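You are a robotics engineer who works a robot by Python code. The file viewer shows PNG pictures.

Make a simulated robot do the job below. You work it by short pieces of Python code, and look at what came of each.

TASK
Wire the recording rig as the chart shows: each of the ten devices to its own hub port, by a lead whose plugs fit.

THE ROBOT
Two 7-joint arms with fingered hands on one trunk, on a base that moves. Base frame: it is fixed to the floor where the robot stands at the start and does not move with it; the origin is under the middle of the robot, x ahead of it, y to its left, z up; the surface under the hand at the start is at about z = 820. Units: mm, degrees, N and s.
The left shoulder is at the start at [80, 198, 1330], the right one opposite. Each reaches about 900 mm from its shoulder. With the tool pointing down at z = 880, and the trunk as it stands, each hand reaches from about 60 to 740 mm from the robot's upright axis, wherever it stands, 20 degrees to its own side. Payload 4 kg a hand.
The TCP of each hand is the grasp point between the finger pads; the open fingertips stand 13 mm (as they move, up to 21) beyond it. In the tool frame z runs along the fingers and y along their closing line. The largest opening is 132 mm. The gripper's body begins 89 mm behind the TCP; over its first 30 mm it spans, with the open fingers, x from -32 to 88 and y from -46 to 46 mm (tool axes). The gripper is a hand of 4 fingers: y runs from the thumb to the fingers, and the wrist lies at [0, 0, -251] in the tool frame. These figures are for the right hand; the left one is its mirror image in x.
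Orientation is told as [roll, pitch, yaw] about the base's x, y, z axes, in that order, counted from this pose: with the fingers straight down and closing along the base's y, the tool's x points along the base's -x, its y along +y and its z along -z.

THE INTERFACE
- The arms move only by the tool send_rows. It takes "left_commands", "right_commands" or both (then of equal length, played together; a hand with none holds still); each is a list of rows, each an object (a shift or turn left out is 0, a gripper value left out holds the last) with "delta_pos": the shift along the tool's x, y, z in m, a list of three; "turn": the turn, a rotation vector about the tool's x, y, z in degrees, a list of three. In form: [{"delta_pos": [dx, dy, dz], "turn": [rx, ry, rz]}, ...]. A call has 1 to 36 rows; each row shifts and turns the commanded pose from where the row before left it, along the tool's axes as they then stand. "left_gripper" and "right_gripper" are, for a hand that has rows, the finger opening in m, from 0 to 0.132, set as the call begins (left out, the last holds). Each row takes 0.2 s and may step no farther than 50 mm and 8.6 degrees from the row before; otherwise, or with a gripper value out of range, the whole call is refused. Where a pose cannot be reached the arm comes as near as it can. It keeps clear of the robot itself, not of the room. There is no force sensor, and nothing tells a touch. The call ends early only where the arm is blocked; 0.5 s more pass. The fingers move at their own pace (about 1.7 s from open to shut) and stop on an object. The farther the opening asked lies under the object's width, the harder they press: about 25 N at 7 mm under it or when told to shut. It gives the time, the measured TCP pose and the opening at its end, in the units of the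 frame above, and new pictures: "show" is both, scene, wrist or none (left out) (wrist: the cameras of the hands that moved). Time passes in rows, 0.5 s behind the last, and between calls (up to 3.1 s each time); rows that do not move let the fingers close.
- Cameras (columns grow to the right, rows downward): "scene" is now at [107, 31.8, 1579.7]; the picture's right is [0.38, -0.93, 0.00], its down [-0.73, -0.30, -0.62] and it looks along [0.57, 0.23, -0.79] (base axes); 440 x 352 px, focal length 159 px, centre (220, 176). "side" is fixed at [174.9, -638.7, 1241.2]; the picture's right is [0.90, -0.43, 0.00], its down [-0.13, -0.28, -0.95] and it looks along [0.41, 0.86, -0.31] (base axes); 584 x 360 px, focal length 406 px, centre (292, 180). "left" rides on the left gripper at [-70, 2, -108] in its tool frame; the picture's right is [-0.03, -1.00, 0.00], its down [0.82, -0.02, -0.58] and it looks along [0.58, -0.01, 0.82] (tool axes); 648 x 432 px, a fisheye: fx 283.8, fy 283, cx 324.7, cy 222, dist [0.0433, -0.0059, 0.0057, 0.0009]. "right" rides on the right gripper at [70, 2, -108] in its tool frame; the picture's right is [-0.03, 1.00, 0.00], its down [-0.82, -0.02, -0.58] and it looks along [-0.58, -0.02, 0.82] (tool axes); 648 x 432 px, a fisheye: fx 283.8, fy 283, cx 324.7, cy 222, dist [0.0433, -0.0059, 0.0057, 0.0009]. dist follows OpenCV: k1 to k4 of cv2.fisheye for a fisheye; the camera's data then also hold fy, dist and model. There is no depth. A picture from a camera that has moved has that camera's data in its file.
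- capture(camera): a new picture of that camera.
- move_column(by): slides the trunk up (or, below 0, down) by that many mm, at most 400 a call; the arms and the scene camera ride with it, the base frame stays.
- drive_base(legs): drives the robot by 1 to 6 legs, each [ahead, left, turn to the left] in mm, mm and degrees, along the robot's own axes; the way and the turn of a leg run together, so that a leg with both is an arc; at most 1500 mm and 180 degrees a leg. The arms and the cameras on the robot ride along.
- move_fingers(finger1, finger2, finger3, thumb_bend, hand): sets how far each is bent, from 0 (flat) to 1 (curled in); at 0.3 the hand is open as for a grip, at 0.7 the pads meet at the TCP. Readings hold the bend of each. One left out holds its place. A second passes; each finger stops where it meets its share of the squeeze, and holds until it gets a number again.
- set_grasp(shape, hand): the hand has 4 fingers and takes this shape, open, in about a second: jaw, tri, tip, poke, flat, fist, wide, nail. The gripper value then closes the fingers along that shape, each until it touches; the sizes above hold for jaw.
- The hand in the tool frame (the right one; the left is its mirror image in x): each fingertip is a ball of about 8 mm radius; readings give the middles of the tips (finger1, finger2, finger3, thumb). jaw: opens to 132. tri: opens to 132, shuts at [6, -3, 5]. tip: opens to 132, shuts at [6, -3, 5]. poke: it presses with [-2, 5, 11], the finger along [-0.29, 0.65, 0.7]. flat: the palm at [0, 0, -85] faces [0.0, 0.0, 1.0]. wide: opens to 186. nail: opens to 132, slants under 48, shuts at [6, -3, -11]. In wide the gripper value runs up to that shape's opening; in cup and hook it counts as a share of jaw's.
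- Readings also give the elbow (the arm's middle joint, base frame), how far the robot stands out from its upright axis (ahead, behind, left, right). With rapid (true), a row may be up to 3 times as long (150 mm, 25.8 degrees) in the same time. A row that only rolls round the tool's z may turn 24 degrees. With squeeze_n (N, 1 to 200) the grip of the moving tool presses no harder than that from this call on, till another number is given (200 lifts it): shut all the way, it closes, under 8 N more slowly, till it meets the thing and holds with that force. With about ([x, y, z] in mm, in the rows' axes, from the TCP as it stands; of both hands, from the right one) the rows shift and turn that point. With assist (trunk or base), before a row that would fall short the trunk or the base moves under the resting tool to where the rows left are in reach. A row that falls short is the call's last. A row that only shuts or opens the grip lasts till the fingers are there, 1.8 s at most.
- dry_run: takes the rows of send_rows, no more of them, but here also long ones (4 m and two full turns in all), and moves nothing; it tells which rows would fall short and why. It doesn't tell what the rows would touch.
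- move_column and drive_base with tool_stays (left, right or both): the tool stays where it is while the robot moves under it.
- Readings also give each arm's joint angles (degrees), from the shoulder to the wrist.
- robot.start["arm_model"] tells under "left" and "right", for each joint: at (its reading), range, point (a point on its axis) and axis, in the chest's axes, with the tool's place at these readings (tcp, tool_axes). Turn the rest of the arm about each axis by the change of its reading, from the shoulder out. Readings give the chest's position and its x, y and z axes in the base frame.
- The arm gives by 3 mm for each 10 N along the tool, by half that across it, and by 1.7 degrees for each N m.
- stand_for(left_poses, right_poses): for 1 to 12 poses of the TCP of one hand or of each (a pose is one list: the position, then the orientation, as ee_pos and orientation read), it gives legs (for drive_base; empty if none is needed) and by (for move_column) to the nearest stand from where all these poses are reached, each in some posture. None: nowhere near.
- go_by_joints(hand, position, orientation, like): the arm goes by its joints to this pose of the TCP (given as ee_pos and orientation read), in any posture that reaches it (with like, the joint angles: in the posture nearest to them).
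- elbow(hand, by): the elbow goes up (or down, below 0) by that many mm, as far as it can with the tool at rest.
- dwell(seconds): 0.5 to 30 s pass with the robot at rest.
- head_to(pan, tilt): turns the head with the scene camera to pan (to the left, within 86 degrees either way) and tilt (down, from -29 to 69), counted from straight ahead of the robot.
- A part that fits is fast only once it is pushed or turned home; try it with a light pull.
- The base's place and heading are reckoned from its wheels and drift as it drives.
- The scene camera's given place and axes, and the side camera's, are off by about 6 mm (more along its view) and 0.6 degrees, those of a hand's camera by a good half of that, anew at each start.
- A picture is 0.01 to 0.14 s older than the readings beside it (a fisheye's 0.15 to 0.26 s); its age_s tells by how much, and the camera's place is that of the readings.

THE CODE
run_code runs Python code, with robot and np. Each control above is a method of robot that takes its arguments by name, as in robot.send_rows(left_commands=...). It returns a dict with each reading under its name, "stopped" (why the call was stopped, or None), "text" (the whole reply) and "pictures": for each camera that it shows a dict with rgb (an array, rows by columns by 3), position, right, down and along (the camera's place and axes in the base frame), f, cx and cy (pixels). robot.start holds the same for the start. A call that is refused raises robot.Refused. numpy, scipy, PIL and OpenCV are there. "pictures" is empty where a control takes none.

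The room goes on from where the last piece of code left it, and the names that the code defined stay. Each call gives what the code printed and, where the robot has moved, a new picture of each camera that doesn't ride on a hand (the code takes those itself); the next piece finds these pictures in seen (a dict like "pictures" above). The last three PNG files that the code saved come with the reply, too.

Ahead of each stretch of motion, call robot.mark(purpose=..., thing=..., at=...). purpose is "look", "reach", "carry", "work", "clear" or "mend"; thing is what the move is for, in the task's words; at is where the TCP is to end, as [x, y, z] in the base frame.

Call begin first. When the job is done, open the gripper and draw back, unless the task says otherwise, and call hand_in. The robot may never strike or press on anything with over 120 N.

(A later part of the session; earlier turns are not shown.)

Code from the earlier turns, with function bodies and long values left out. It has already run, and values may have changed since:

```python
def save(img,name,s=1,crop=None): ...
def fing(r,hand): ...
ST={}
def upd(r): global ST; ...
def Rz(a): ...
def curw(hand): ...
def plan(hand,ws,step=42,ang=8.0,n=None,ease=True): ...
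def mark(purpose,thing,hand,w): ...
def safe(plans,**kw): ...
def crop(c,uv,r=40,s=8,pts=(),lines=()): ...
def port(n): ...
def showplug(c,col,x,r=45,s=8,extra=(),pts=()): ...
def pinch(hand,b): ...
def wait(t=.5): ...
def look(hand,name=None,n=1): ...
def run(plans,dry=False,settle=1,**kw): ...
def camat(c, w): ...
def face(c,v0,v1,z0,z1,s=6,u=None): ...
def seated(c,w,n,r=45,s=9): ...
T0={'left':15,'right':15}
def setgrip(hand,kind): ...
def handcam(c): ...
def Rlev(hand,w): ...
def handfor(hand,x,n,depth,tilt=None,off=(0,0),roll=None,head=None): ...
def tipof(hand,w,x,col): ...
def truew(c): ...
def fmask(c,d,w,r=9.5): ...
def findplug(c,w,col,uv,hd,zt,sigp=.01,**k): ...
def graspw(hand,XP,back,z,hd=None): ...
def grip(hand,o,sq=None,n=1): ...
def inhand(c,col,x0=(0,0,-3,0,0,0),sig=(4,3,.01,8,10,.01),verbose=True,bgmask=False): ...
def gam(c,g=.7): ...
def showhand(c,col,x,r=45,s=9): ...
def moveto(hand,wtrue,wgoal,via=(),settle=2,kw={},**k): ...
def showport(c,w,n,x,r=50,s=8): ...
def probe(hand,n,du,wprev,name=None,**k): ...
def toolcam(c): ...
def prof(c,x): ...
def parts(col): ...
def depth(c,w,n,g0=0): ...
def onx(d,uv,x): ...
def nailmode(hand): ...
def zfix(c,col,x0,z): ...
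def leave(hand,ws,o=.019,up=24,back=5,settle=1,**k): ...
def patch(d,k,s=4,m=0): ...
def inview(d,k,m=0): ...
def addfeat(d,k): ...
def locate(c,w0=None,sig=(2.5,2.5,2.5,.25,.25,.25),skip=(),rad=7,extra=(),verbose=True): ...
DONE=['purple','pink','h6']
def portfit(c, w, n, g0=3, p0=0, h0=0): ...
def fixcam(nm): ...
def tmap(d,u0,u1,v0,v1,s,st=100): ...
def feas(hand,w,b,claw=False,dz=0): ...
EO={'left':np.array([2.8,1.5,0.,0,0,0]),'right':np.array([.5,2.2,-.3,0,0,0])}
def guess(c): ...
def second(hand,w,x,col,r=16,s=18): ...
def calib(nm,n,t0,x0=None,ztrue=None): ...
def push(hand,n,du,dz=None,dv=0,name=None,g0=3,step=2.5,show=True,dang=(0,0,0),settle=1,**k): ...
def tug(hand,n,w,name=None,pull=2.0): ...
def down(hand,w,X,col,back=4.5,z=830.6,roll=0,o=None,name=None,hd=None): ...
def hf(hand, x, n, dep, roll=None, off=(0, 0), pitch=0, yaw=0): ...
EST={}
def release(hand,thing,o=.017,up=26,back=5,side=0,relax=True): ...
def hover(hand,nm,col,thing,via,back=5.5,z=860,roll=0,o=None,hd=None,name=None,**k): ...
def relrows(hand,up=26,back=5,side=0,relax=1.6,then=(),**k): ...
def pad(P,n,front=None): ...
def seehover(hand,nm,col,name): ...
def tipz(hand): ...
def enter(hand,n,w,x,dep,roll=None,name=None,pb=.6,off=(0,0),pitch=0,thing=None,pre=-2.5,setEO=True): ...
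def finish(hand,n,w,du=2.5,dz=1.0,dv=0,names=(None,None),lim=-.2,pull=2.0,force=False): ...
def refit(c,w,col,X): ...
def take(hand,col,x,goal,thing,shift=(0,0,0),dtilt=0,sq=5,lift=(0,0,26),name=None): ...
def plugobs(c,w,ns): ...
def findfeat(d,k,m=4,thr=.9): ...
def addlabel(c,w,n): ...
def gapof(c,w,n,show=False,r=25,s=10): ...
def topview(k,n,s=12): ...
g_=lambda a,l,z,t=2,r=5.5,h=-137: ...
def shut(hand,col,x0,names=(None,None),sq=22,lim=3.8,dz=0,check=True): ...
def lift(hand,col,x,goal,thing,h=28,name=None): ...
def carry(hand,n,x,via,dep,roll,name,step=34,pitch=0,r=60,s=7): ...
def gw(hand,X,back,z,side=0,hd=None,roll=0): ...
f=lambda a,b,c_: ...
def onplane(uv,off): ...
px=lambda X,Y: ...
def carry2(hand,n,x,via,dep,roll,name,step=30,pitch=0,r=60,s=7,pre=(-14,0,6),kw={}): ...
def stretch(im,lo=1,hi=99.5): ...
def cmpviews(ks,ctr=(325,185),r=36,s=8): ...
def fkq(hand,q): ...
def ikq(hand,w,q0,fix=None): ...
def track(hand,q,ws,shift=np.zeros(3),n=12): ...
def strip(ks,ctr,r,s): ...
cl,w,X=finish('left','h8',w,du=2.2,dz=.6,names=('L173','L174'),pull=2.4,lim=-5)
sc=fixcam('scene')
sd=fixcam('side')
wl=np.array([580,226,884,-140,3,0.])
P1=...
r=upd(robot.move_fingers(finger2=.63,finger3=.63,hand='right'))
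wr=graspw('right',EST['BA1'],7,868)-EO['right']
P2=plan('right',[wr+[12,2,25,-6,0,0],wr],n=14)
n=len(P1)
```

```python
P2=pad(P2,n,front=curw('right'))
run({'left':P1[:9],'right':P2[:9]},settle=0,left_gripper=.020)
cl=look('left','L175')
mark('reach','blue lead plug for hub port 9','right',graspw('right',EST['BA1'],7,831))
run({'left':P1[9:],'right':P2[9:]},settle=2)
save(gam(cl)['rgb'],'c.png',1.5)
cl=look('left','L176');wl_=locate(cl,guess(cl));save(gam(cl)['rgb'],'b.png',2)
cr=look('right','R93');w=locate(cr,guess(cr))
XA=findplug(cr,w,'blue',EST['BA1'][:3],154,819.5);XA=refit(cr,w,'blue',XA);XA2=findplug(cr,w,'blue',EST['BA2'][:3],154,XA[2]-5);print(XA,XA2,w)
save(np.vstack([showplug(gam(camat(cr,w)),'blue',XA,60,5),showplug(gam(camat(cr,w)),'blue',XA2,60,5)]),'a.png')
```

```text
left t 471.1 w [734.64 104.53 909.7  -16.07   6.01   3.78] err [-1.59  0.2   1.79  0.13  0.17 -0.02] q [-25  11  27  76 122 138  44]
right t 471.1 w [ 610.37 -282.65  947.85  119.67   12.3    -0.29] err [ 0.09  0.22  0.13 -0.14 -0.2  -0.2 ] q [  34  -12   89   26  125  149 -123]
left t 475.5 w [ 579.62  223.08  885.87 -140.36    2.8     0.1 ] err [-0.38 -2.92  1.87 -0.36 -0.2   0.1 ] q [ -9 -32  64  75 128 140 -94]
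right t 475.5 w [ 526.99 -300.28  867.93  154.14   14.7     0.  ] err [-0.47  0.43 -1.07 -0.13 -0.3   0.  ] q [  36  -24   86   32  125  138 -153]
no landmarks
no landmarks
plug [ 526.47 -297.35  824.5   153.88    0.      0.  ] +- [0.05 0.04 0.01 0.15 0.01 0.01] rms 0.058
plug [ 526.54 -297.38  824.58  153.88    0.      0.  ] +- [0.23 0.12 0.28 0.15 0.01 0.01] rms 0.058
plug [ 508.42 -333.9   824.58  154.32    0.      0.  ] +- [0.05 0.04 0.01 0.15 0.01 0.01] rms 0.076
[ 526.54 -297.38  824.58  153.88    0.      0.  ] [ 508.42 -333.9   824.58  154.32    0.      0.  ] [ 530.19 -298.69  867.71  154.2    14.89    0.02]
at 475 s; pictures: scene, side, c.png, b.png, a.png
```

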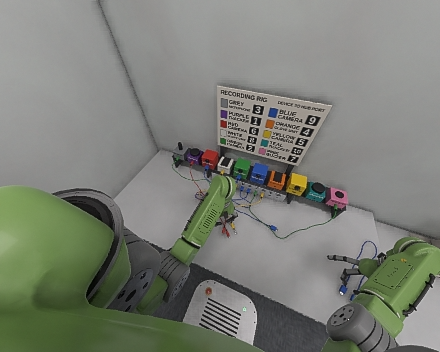

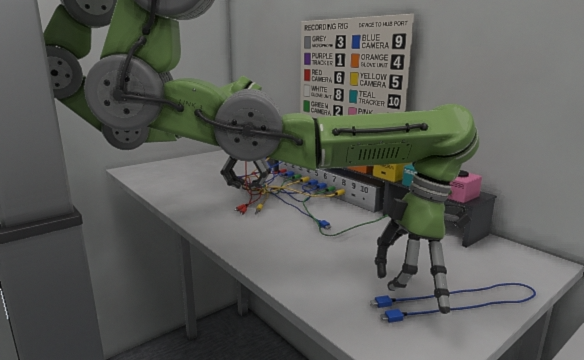

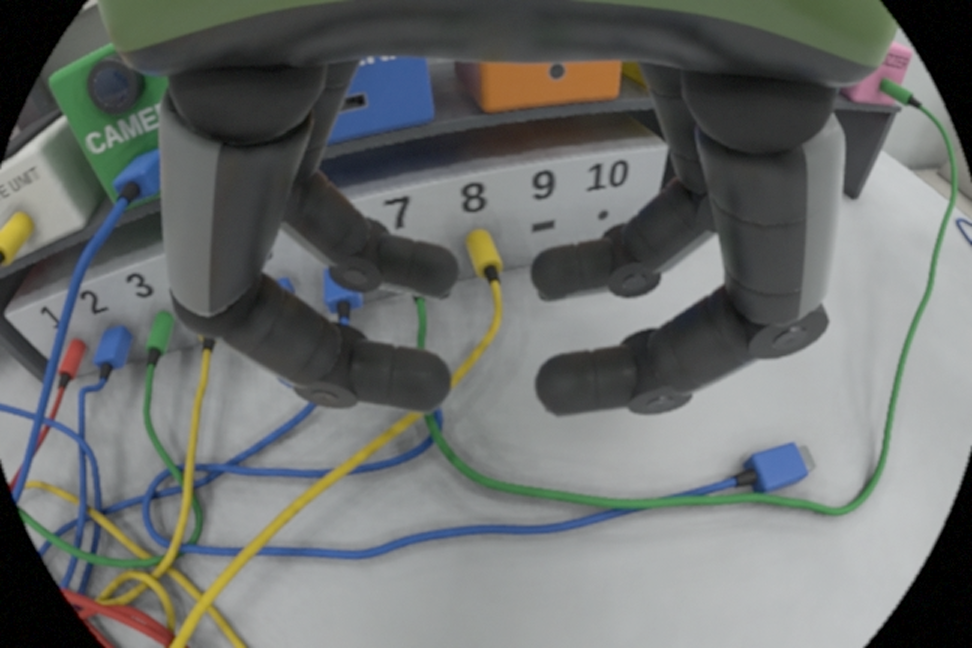

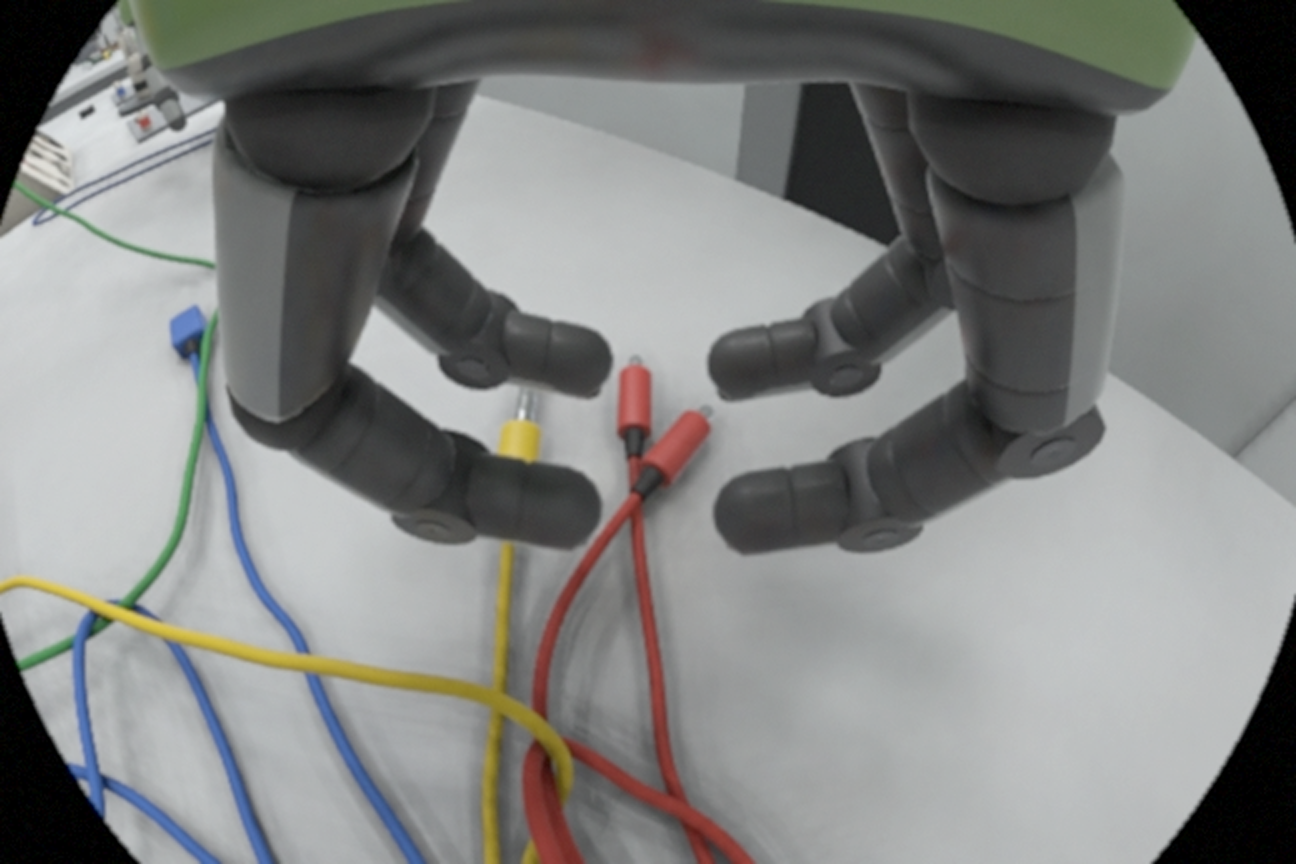

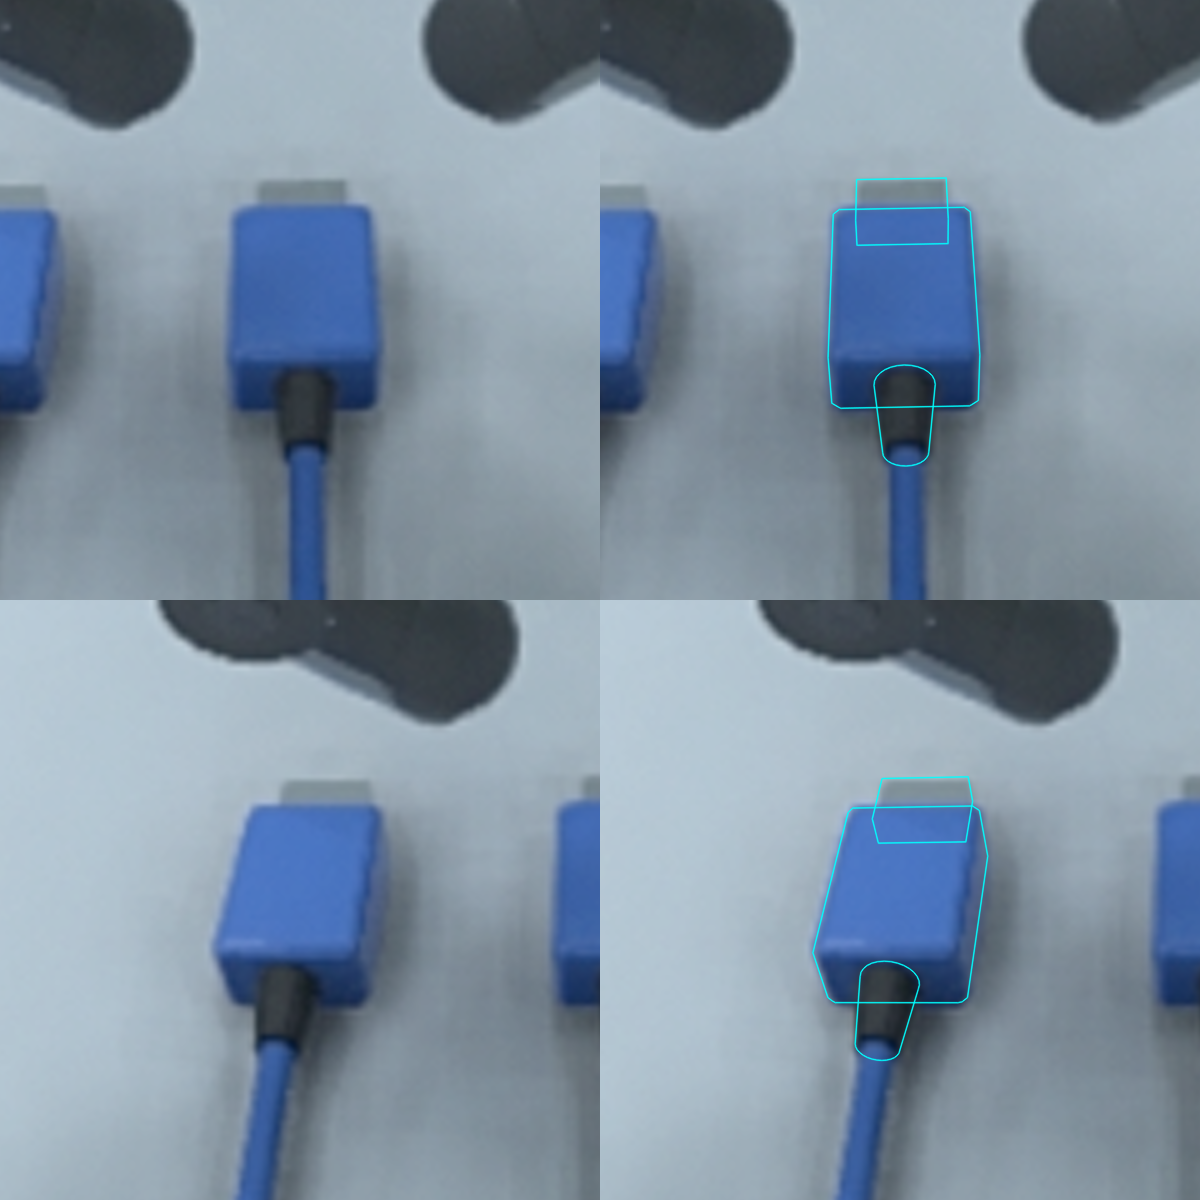

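```python
EST['BA1']=XA;EST['BA2']=XA2
wg=gw('right',XA,7,829.0,roll=3)
moveto('right',w,wg,via=[wg+[0,0,13,0,0,0]],step=13,settle=2)
cr=look('right','R94');tipz('right')
x=inhand(cr,'blue',[7,0,-4.4,0,0,-3],sig=(4,3,3,8,.01,3));print(x)
save(showhand(cr,'blue',x,70,6),'a.png')
```

```text
right t 477.1 w [ 527.98 -303.44  830.4   153.91   14.92    2.9 ] err [-2.12 -0.95  0.11 -0.04 -0.19 -0.08] q [  35  -21   77   33  128  131 -146]
tip z [844.2, 831.1, 829.9, 829.9]
inhand [ 6.29 -0.28 -4.19 -0.1   0.   -2.99] gap 22.2 tips y 191.5 ctr y 190.9 cord -1 rms 0.07
[ 6.29 -0.28 -4.19 -0.1   0.   -2.99]
at 477 s; pictures: scene, side, a.png
```

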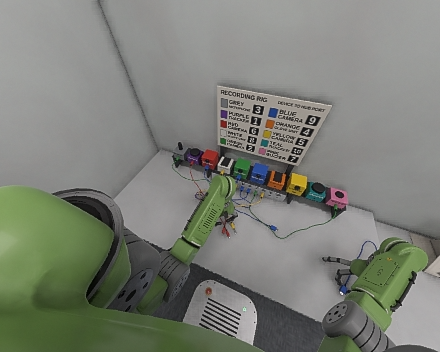

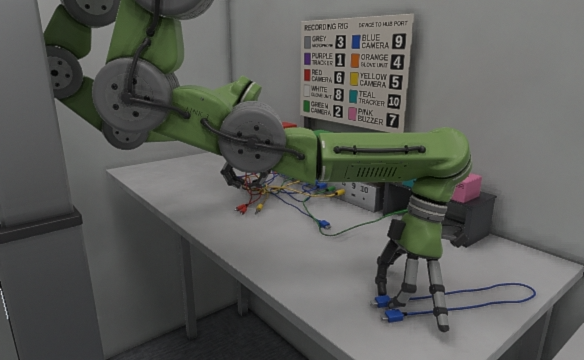

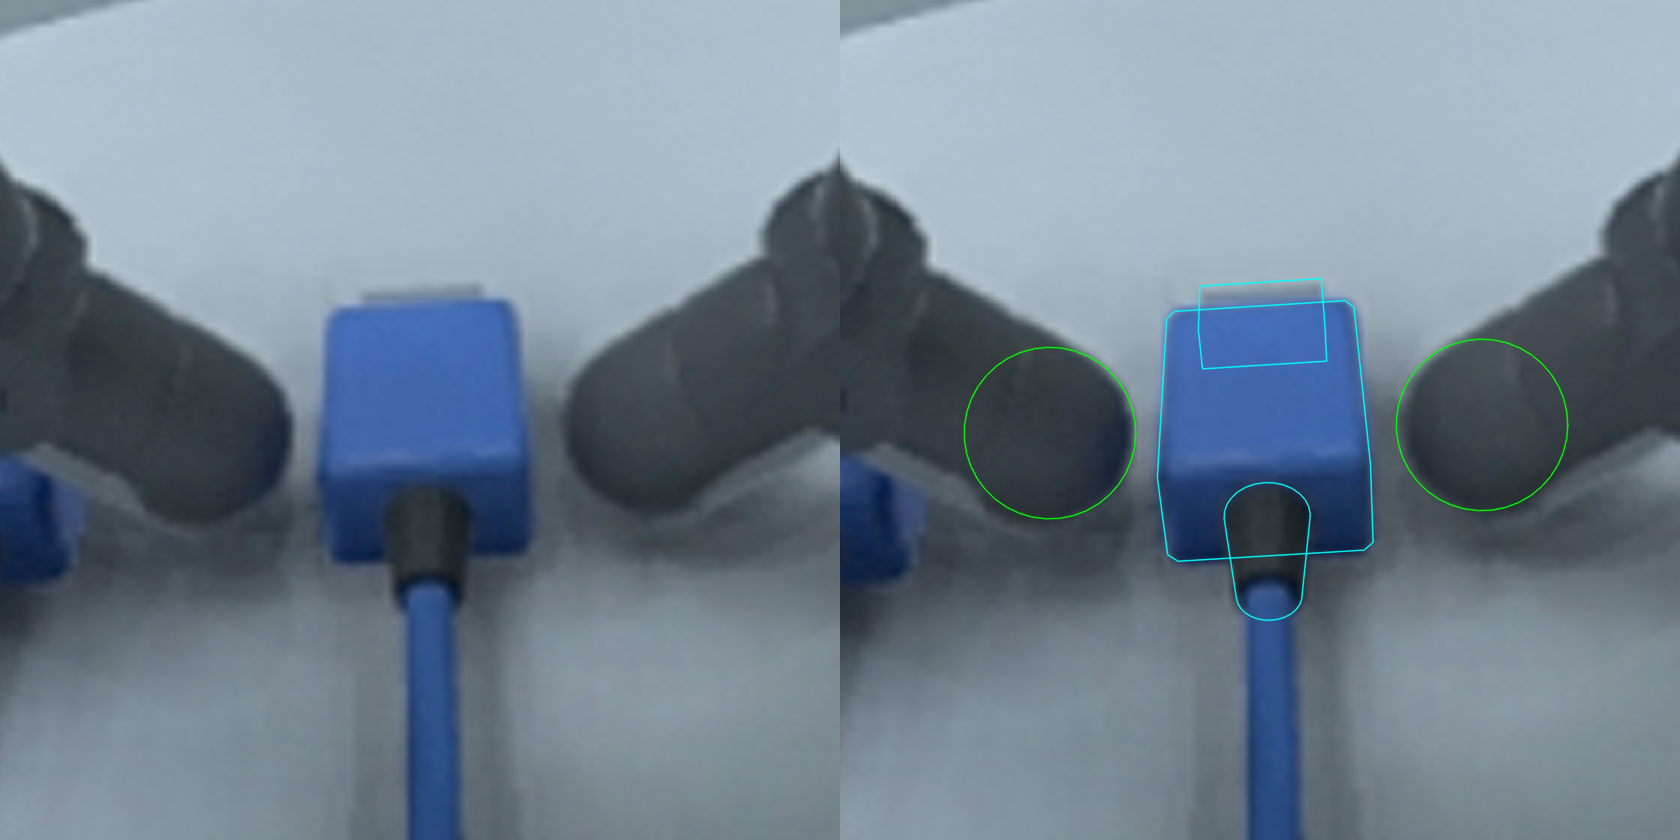

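```python
w0=curw('right');Rh=Rz(w0[3])
safe({'right':np.array([f(-.5,-.2,-1.3)])},settle=0)
pinch('right',.78)
cr=look('right','R95');x=inhand(cr,'blue',[6.8,0,-2.5,0,0,-3],sig=(4,3,3,8,1.5,3));a0=showhand(cr,'blue',x,60,6)
if abs(x[1])<3.5 and x[2]>-5:
    cr,x=lift('right','blue',x,'h9','blue lead plug to hub port 9',h=30,name='R96');print(x)
    save(np.vstack([a0,showhand(cr,'blue',x,60,6)]),'a.png',.8)
else: save(a0,'a.png')
```

```text
right t 477.8 w [ 530.51 -301.44  831.57  154.09   15.12    2.8 ] err [-0.12  1.09  2.58  0.14  0.   -0.18] q [  35  -20   77   33  128  131 -146]
right fingers 186.4 [0.0, 0.7, 0.64, 0.31] [[18.0, 104.9, -13.4], [-17.5, 11.3, 1.9], [-17.9, -17.9, 4.9], [18.8, -98.7, -9.5]] None
inhand [ 7.59 -3.38 -2.94  1.9   0.2   3.61] gap 14.9 tips y 186.6 ctr y 187.5 cord 2 rms 0.076
right t 480.3 w [ 529.14 -302.49  859.7   153.91   14.92    2.9 ] err [-1.5   0.04  0.71 -0.04 -0.19 -0.08] q [  34  -23   83   32  124  136 -150]
inhand [ 8.14 -3.42 -3.2   2.22 -0.72  4.58] gap 15.2 tips y 187.5 ctr y 187.3 cord 0 rms 0.103
right fingers 186.4 [0.0, 0.7, 0.64, 0.31] [[18.0, 104.9, -13.4], [-17.5, 11.3, 1.9], [-17.9, -17.9, 4.9], [18.8, -98.7, -9.5]] None
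[ 8.14 -3.42 -3.2   2.22 -0.72  4.58]
at 480 s; pictures: scene, side, a.png
```

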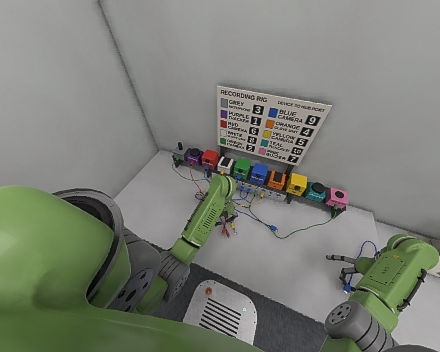

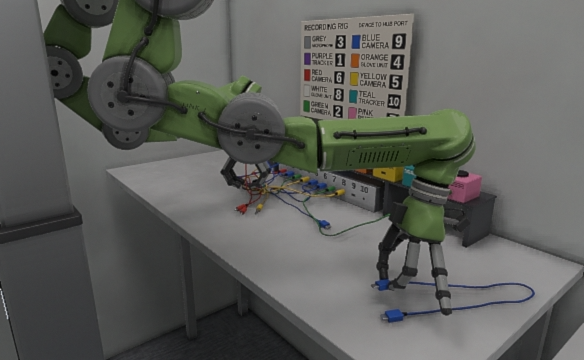

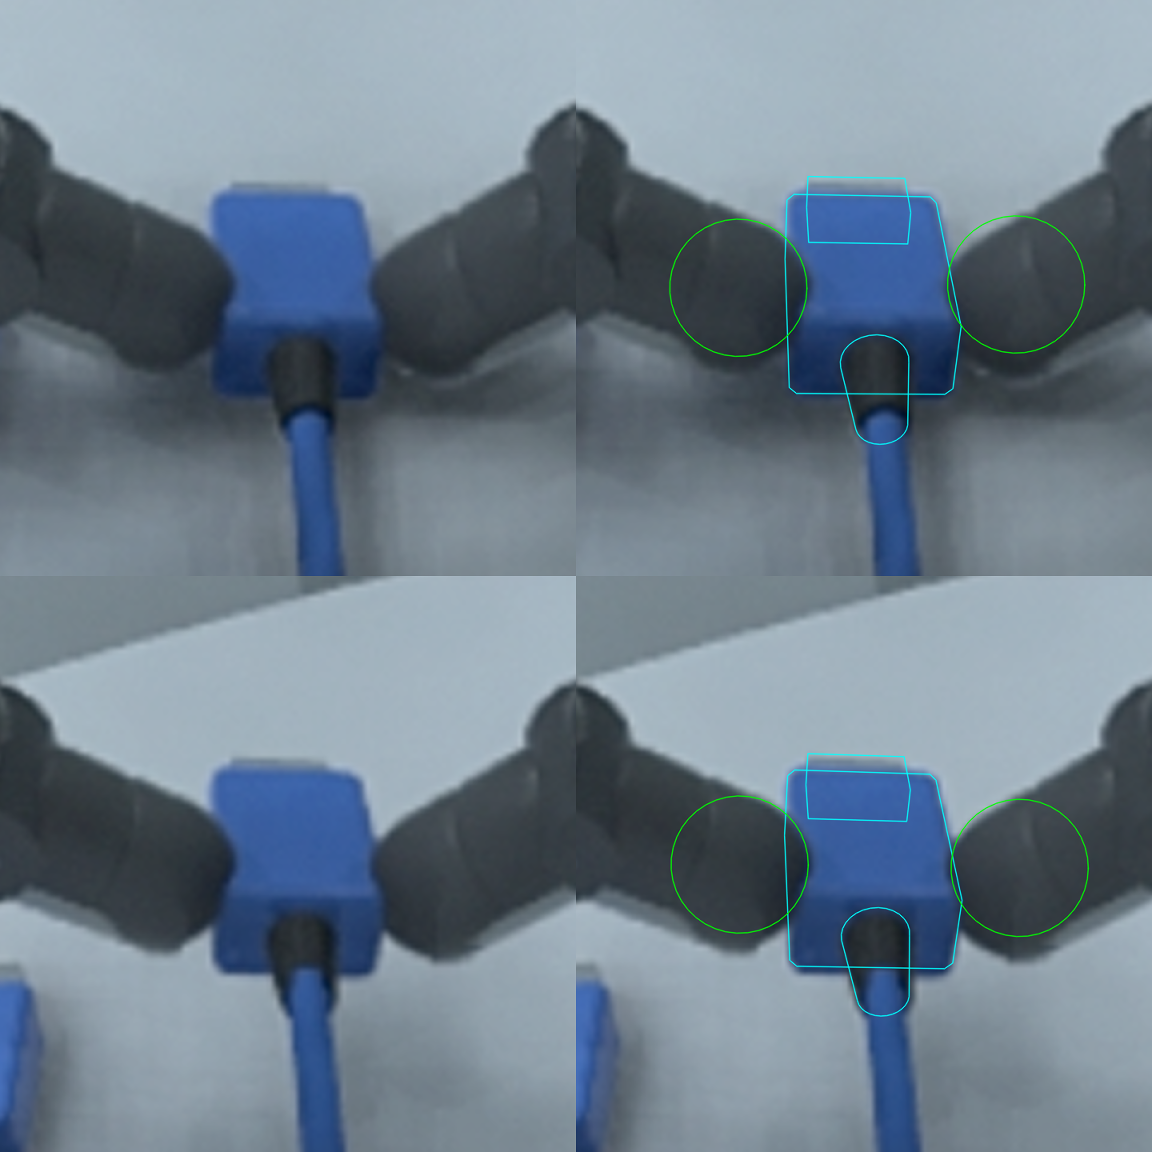

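```python
EO['right'][:3]=[3.5,1.2,-.8]
xa=x.copy();xa[4]-=4;xa[2]-=.4
cr,w,x=carry2('right','h9',xa,[[548,-232,905,128,15,2],[603,-85,925,70,15,0],[700,35,905,13,16,-2],[752,56,876,0,None,-4]],-8,-4.2,'R97',step=34,pre=(-13,0,4));print(w-curw('right'))
save(cmpviews(['R96','R97']),'c.png')
```

```text
goal [791.45  59.71 853.4   -2.22  19.88  -4.2 ] (np.float64(525.5751954313986), np.float64(22.94096901412067), np.float64(73.15904934549526))
right t 486.0 w [788.65  59.09 854.71  -2.08  20.16  -4.41] err [ 0.7   0.58  0.51  0.14  0.28 -0.21] q [-24   9  22  76 133 109  78]
right fingers 187.2 [0.0, 0.7, 0.64, 0.31] [[18.0, 104.9, -13.4], [-17.2, 9.5, 1.8], [-17.9, -17.9, 4.9], [18.8, -98.7, -9.5]] None
loc [792.23  64.38 853.48  -2.01  20.    -4.37] +- [0.65 0.18 0.29] vs read [0.29 4.13 0.28] teal:0.0 d8:0.1 d9:0.1
inhand [ 6.51 -3.61 -2.29  2.31  0.12  4.91] gap 14.9 tips y 187.4 ctr y 187.6 cord 15 rms 0.07
tip [-9.02  4.91  3.09]
[ 4.28  5.87 -0.71  0.21  0.12 -0.17]
at 486 s; pictures: scene, side, a.png, b.png, c.png
```

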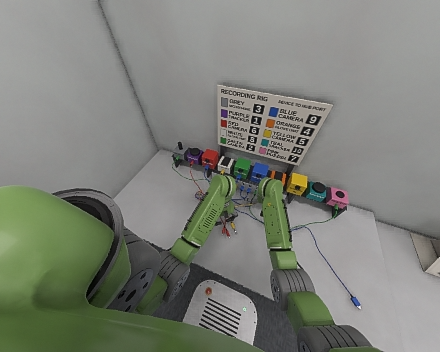

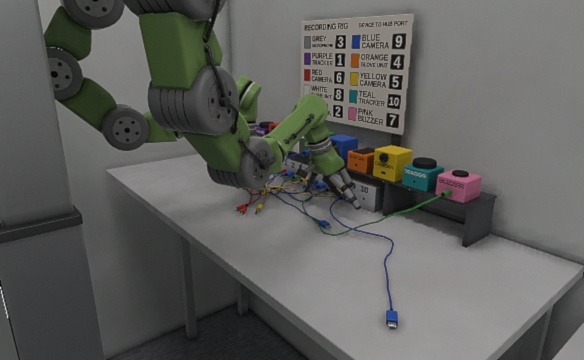

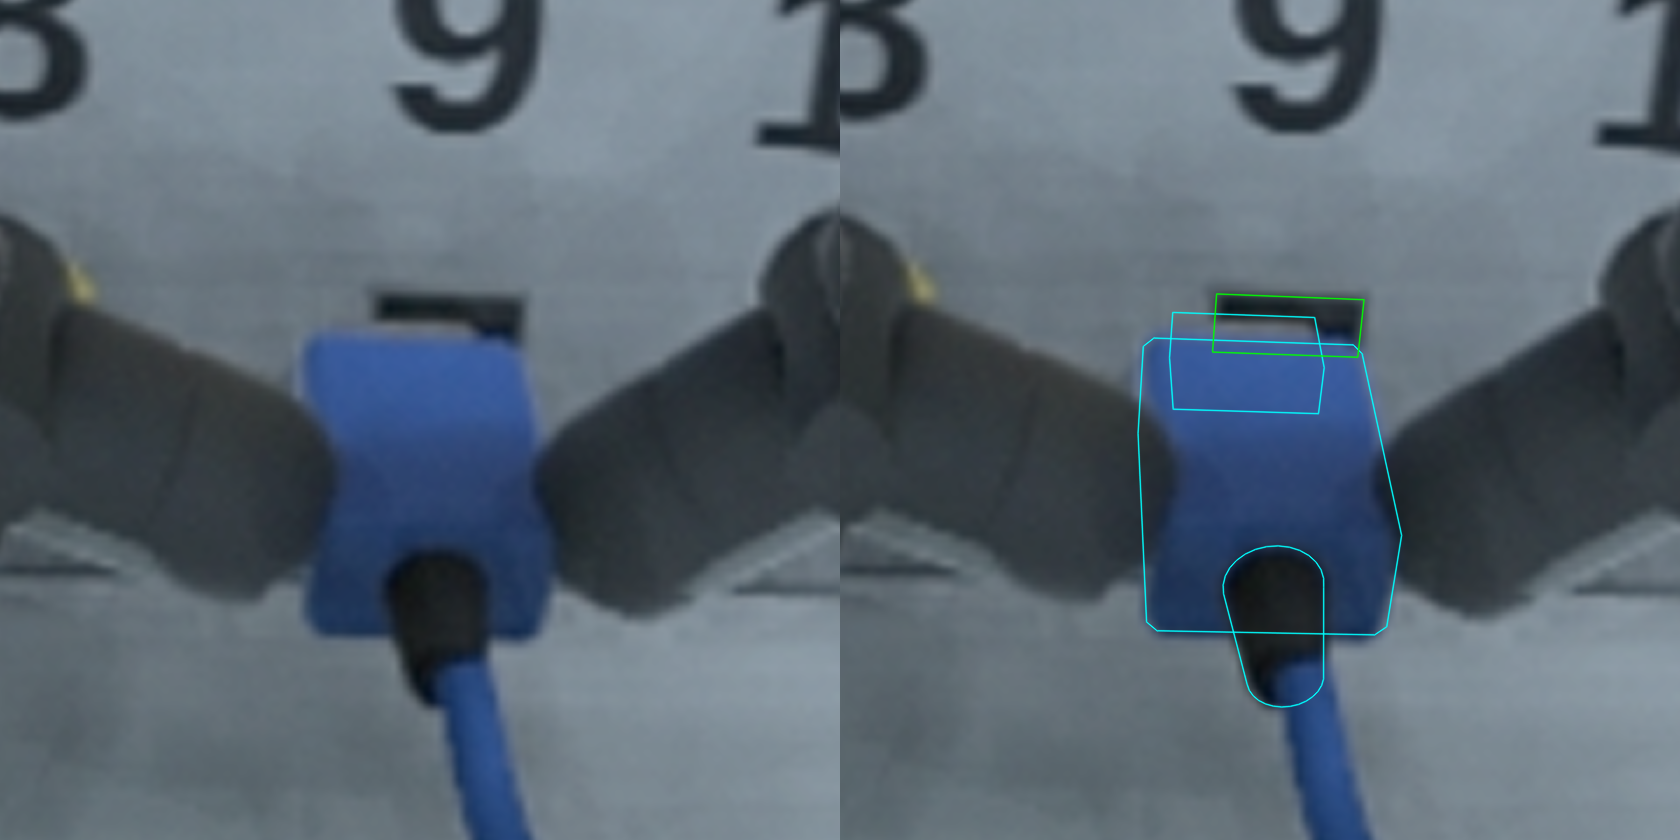

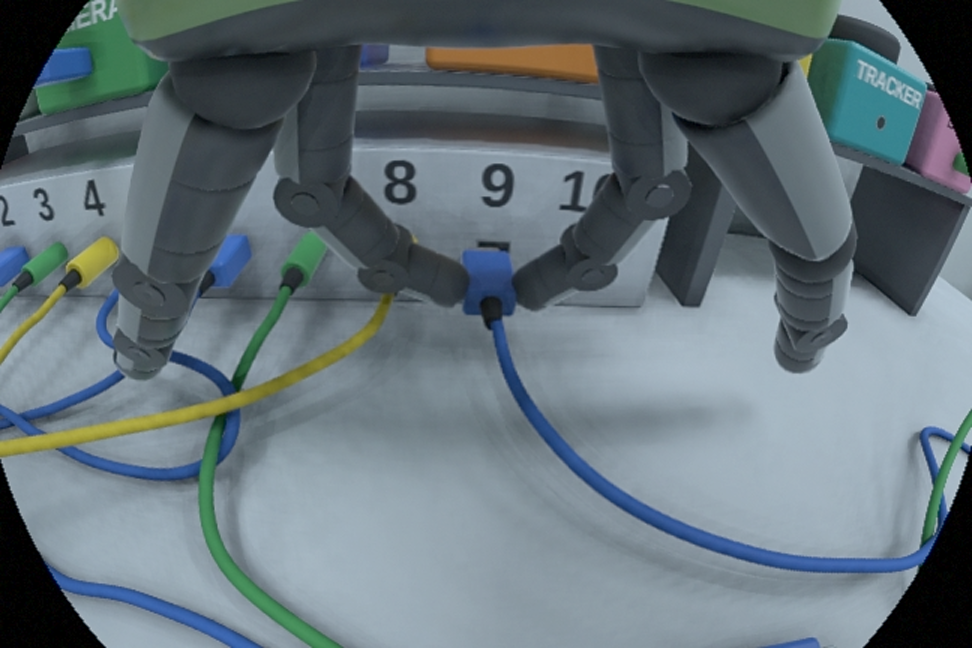

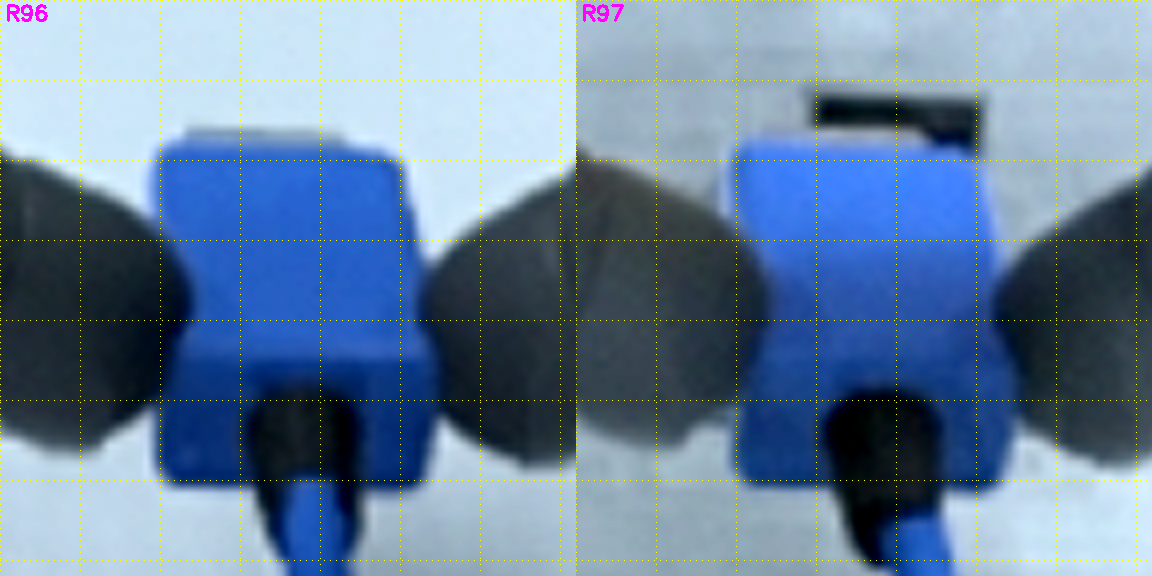

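```python
xa=np.array([7.3,-3.55,-2.8,2.3,-.1,4.8])
EO['right'][:3]=(w-curw('right'))[:3]
wg=hf('right',xa,'h9',3.5,roll=-4.2,off=(0,-.2));w1=hf('right',xa,'h9',-3,roll=-4.2,off=(0,-.2));w2=hf('right',xa,'h9',-6,roll=-4.2,off=(0,-.2))
mark('work','blue lead plug into hub port 9','right',hf('right',xa,'h9',8,roll=-4.2))
moveto('right',w,w1,via=[w2],step=3.5,ang=3,settle=1)
cr=look('right','R98');w=locate(cr,guess(cr));x2=inhand(cr,'blue',x,sig=(4,3,3,8,8,5));print('tip',tipof('right',w,x2,'blue')-port('h9'),tipof('right',w,xa,'blue')-port('h9'),'e',(w-curw('right'))[:3])
save(showport(cr,w,'h9',x2),'a.png');save(cmpviews(['R96','R97','R98']),'c.png')
```

```text
right t 487.1 w [792.64  53.76 855.24  -2.8   15.34  -4.15] err [-0.65 -0.16  1.46 -0.29  0.19 -0.12] q [-22  13  22  71 132 114  75]
loc [795.45  57.48 853.7   -2.51  15.27  -4.14] +- [0.28 0.19 0.2 ] vs read [-2.12 -2.46  0.27] teal:0.0 d4:0.1 d9:0.2
inhand [ 6.72 -3.56 -2.46  2.57  0.67  6.1 ] gap 14.7 tips y 187.5 ctr y 187.7 cord 2 rms 0.07
tip [-5.71 -2.26  1.05] [-5.13 -2.41  0.44] e [ 2.16  3.56 -0.07]
at 487 s; pictures: scene, side, a.png, c.png
```

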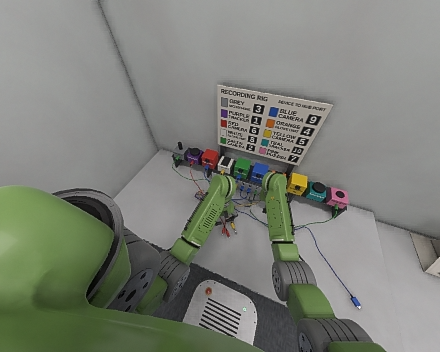

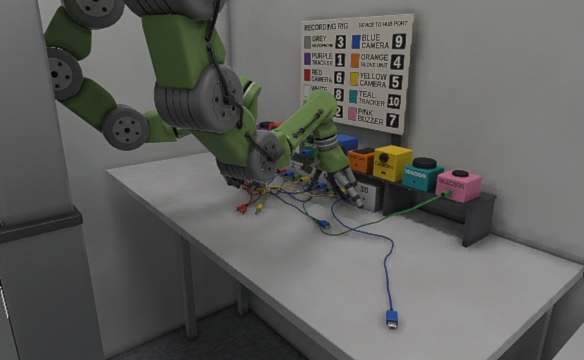

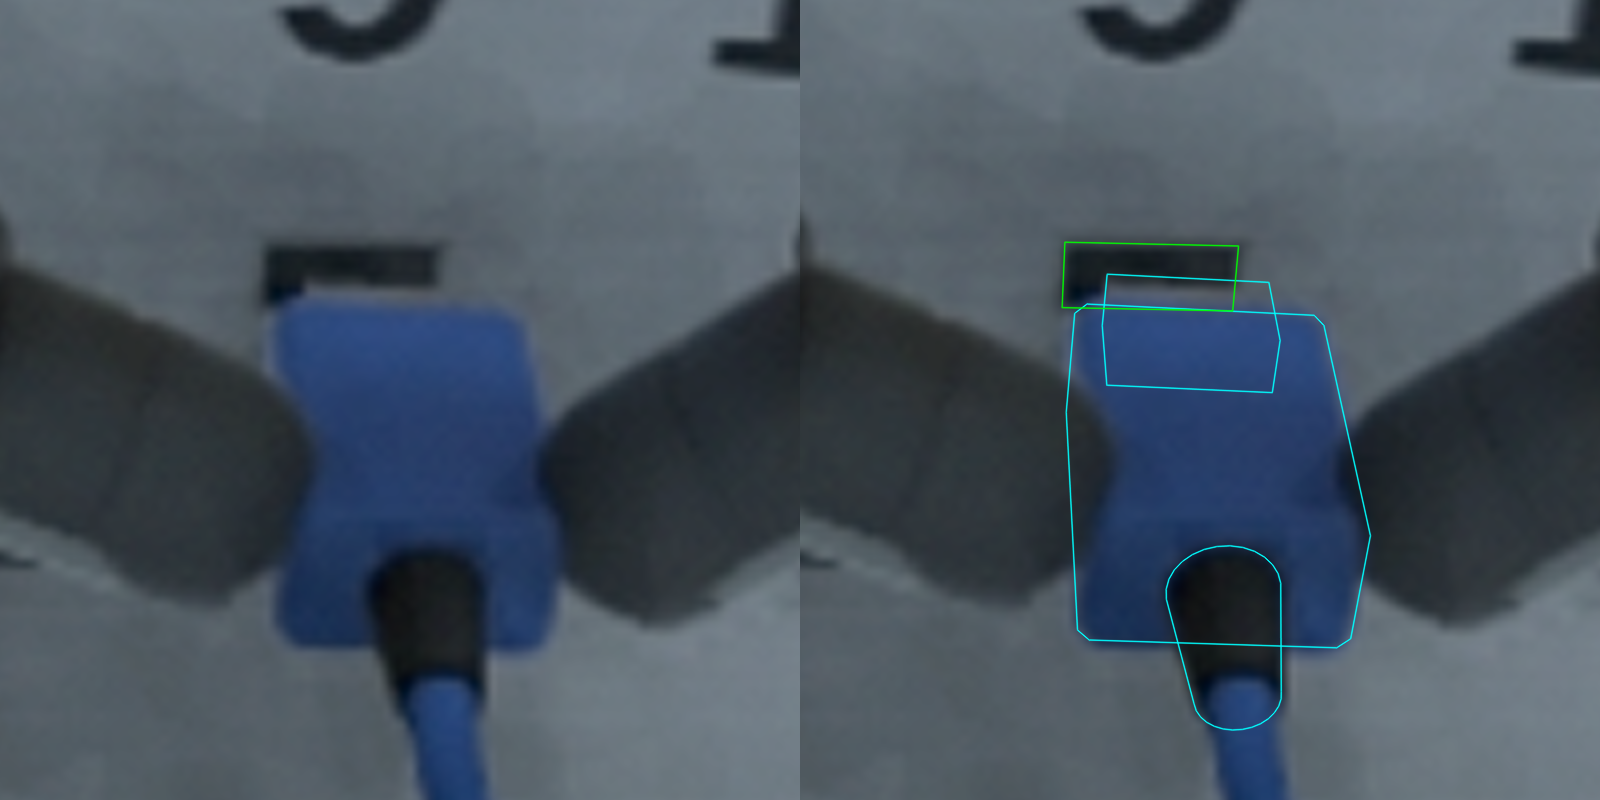

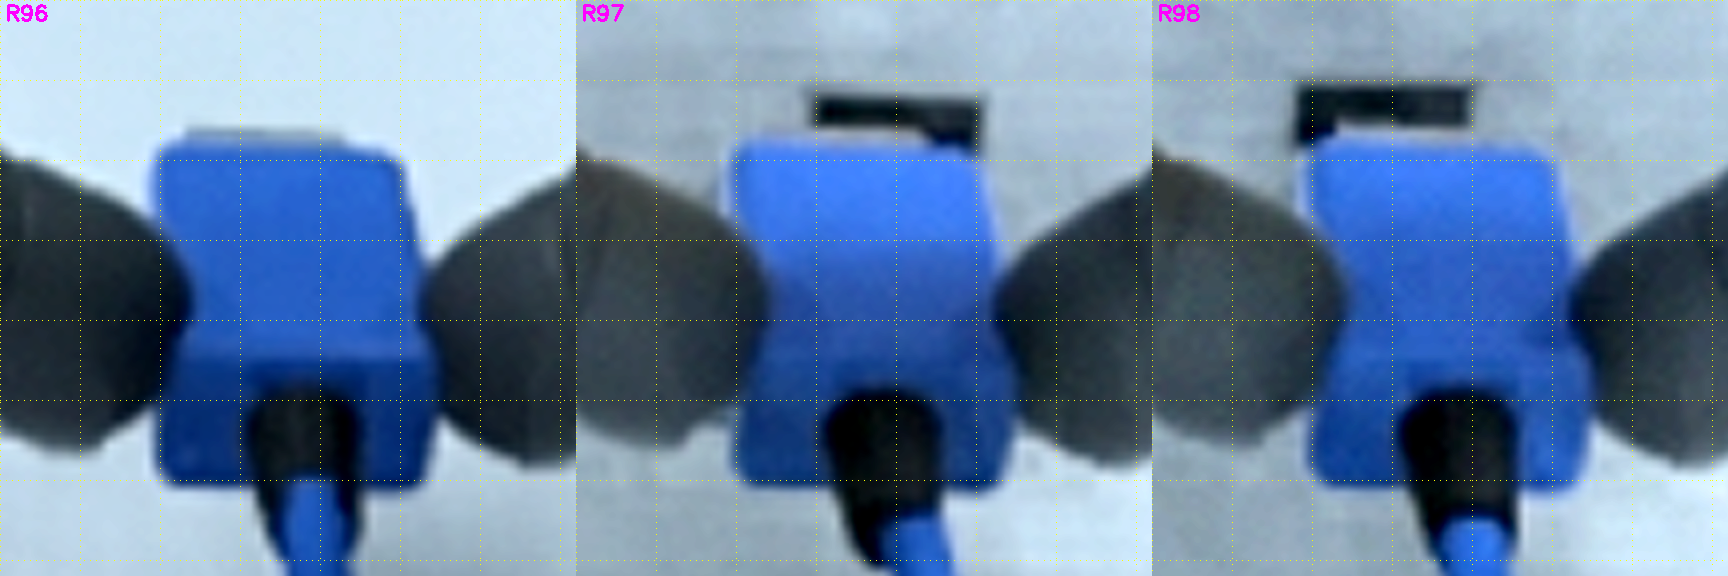

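```python
w0=curw('right');w_=w.copy()
safe({'right':w0+np.array([[1.8,1.8,-.6,0,0,0],[3.8,2.3,-.8,0,0,0]])},settle=1)
cr=look('right','R99');w=locate(cr,guess(cr));x2=inhand(cr,'blue',x2,sig=(4,3,3,8,8,5));print('tip',tipof('right',w,x2,'blue')-port('h9'),tipof('right',w,xa,'blue')-port('h9'),'e',(w-curw('right'))[:3])
save(showport(cr,w,'h9',x2),'a.png')
```

```text
right t 488.0 w [796.97  55.11 854.04  -2.7   15.34  -4.15] err [-0.11 -1.12  1.06 -0.19  0.19 -0.12] q [-22  14  21  70 133 113  75]
loc [800.98  59.19 852.18  -2.62  15.3   -4.13] +- [0.28 0.18 0.18] vs read [-0.69 -2.81 -0.2 ] teal:0.0 d4:0.1 d9:0.1
inhand [ 6.5  -3.6  -2.23  2.5   0.03  5.26] gap 14.7 tips y 187.4 ctr y 187.5 cord 2 rms 0.076
tip [-0.4  -0.65 -0.47] [ 0.39 -0.75 -1.07] e [ 3.9   2.97 -0.8 ]
at 488 s; pictures: scene, side, a.png
```

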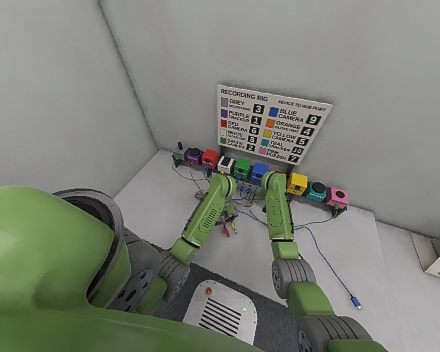

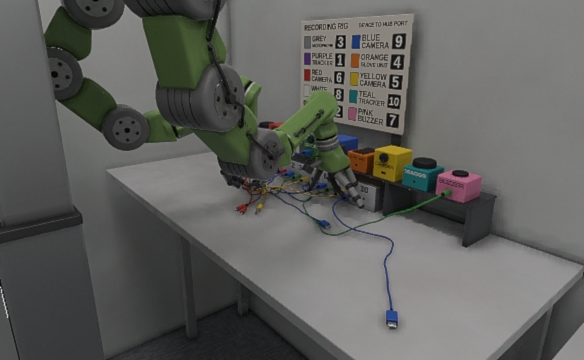

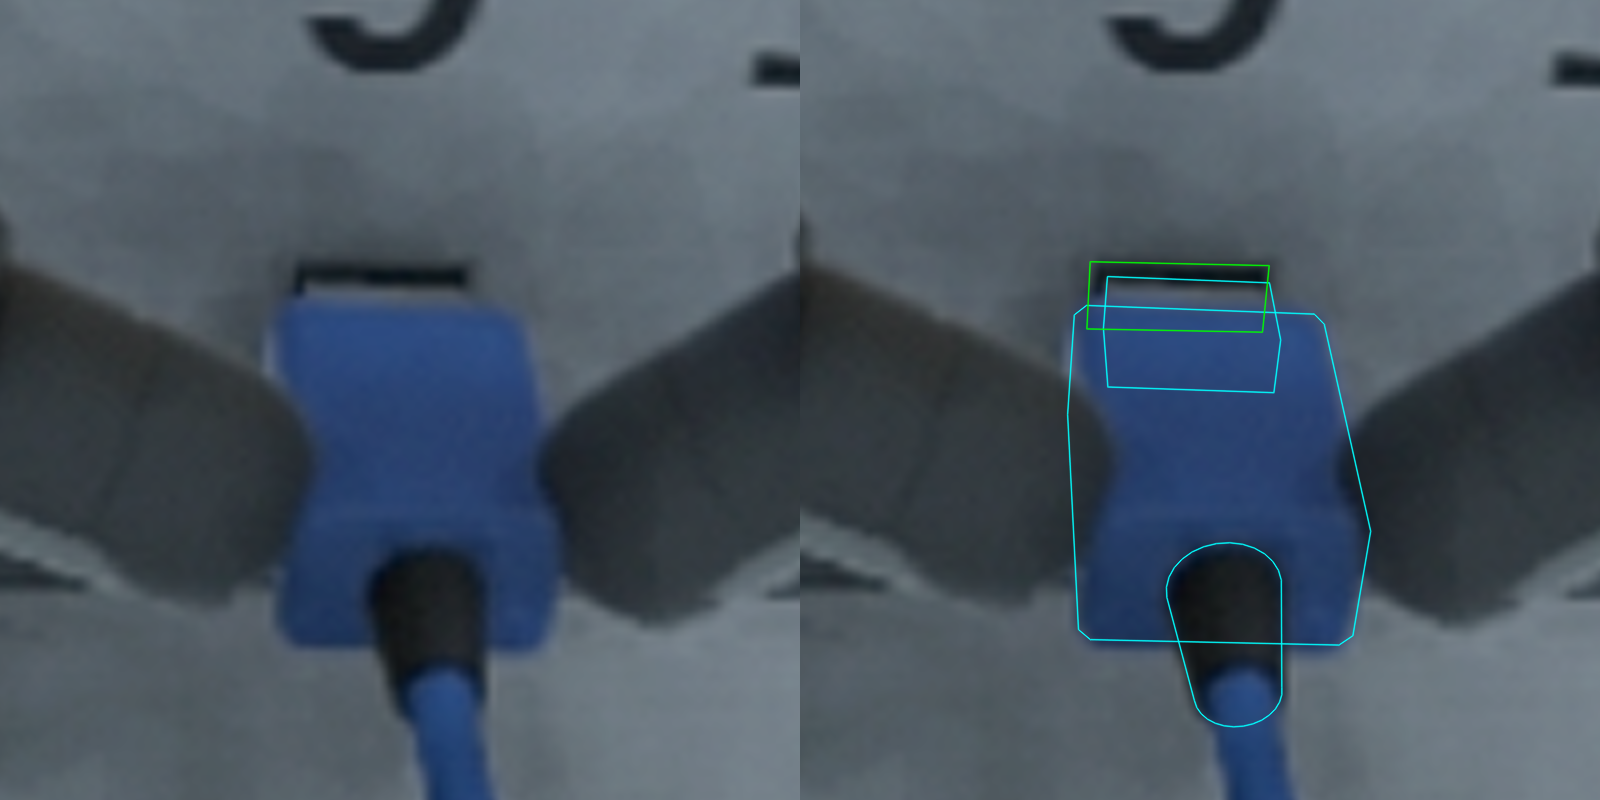

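```python
w0=curw('right');w_=w.copy();EO['right'][:3]=[3.4,3.0,-.6]
safe({'right':w0+np.array([[0,.7,.9,0,0,0],[1.4,.8,1.0,0,0,0],[3.2,.8,1.1,0,0,0],[5.2,.8,1.3,0,0,0],[7.2,.8,1.6,0,0,0]])},settle=1)
cr=look('right','R100');w=locate(cr,guess(cr),skip=['h9']);X=portfit(cr,w,'h9',3);print('moved',(w-w_)[:3],'give',(w-curw('right')-EO['right'])[:3]);fing(ST,'right')
save(cmpviews(['R98','R99','R100']),'a.png');save(crop(gam(cr),(325,190),110,6),'b.png')
```

```text
right t 489.3 w [800.6   55.63 853.44  -2.78  15.04  -4.15] err [-3.68 -1.39 -1.13 -0.27 -0.11 -0.12] q [-22  15  21  68 133 113  76]
loc [804.63  59.85 852.03  -2.68  15.16  -4.16] +- [0.27 0.17 0.16] vs read [-1.54  0.27 -0.99] teal:0.0 d4:0.1 d9:0.1
h9 gap 6.0 off [0.16 0.  ] yaw,pitch,roll [0.5 0.3 2. ]
moved [ 3.65  0.65 -0.15] give [-3.05 -0.18 -1.95]
right fingers 187.3 [0.0, 0.7, 0.64, 0.31] [[18.0, 104.9, -13.4], [-17.2, 9.5, 1.8], [-17.9, -17.9, 4.9], [18.8, -98.7, -9.5]] None
at 489 s; pictures: scene, side, a.png, b.png
```

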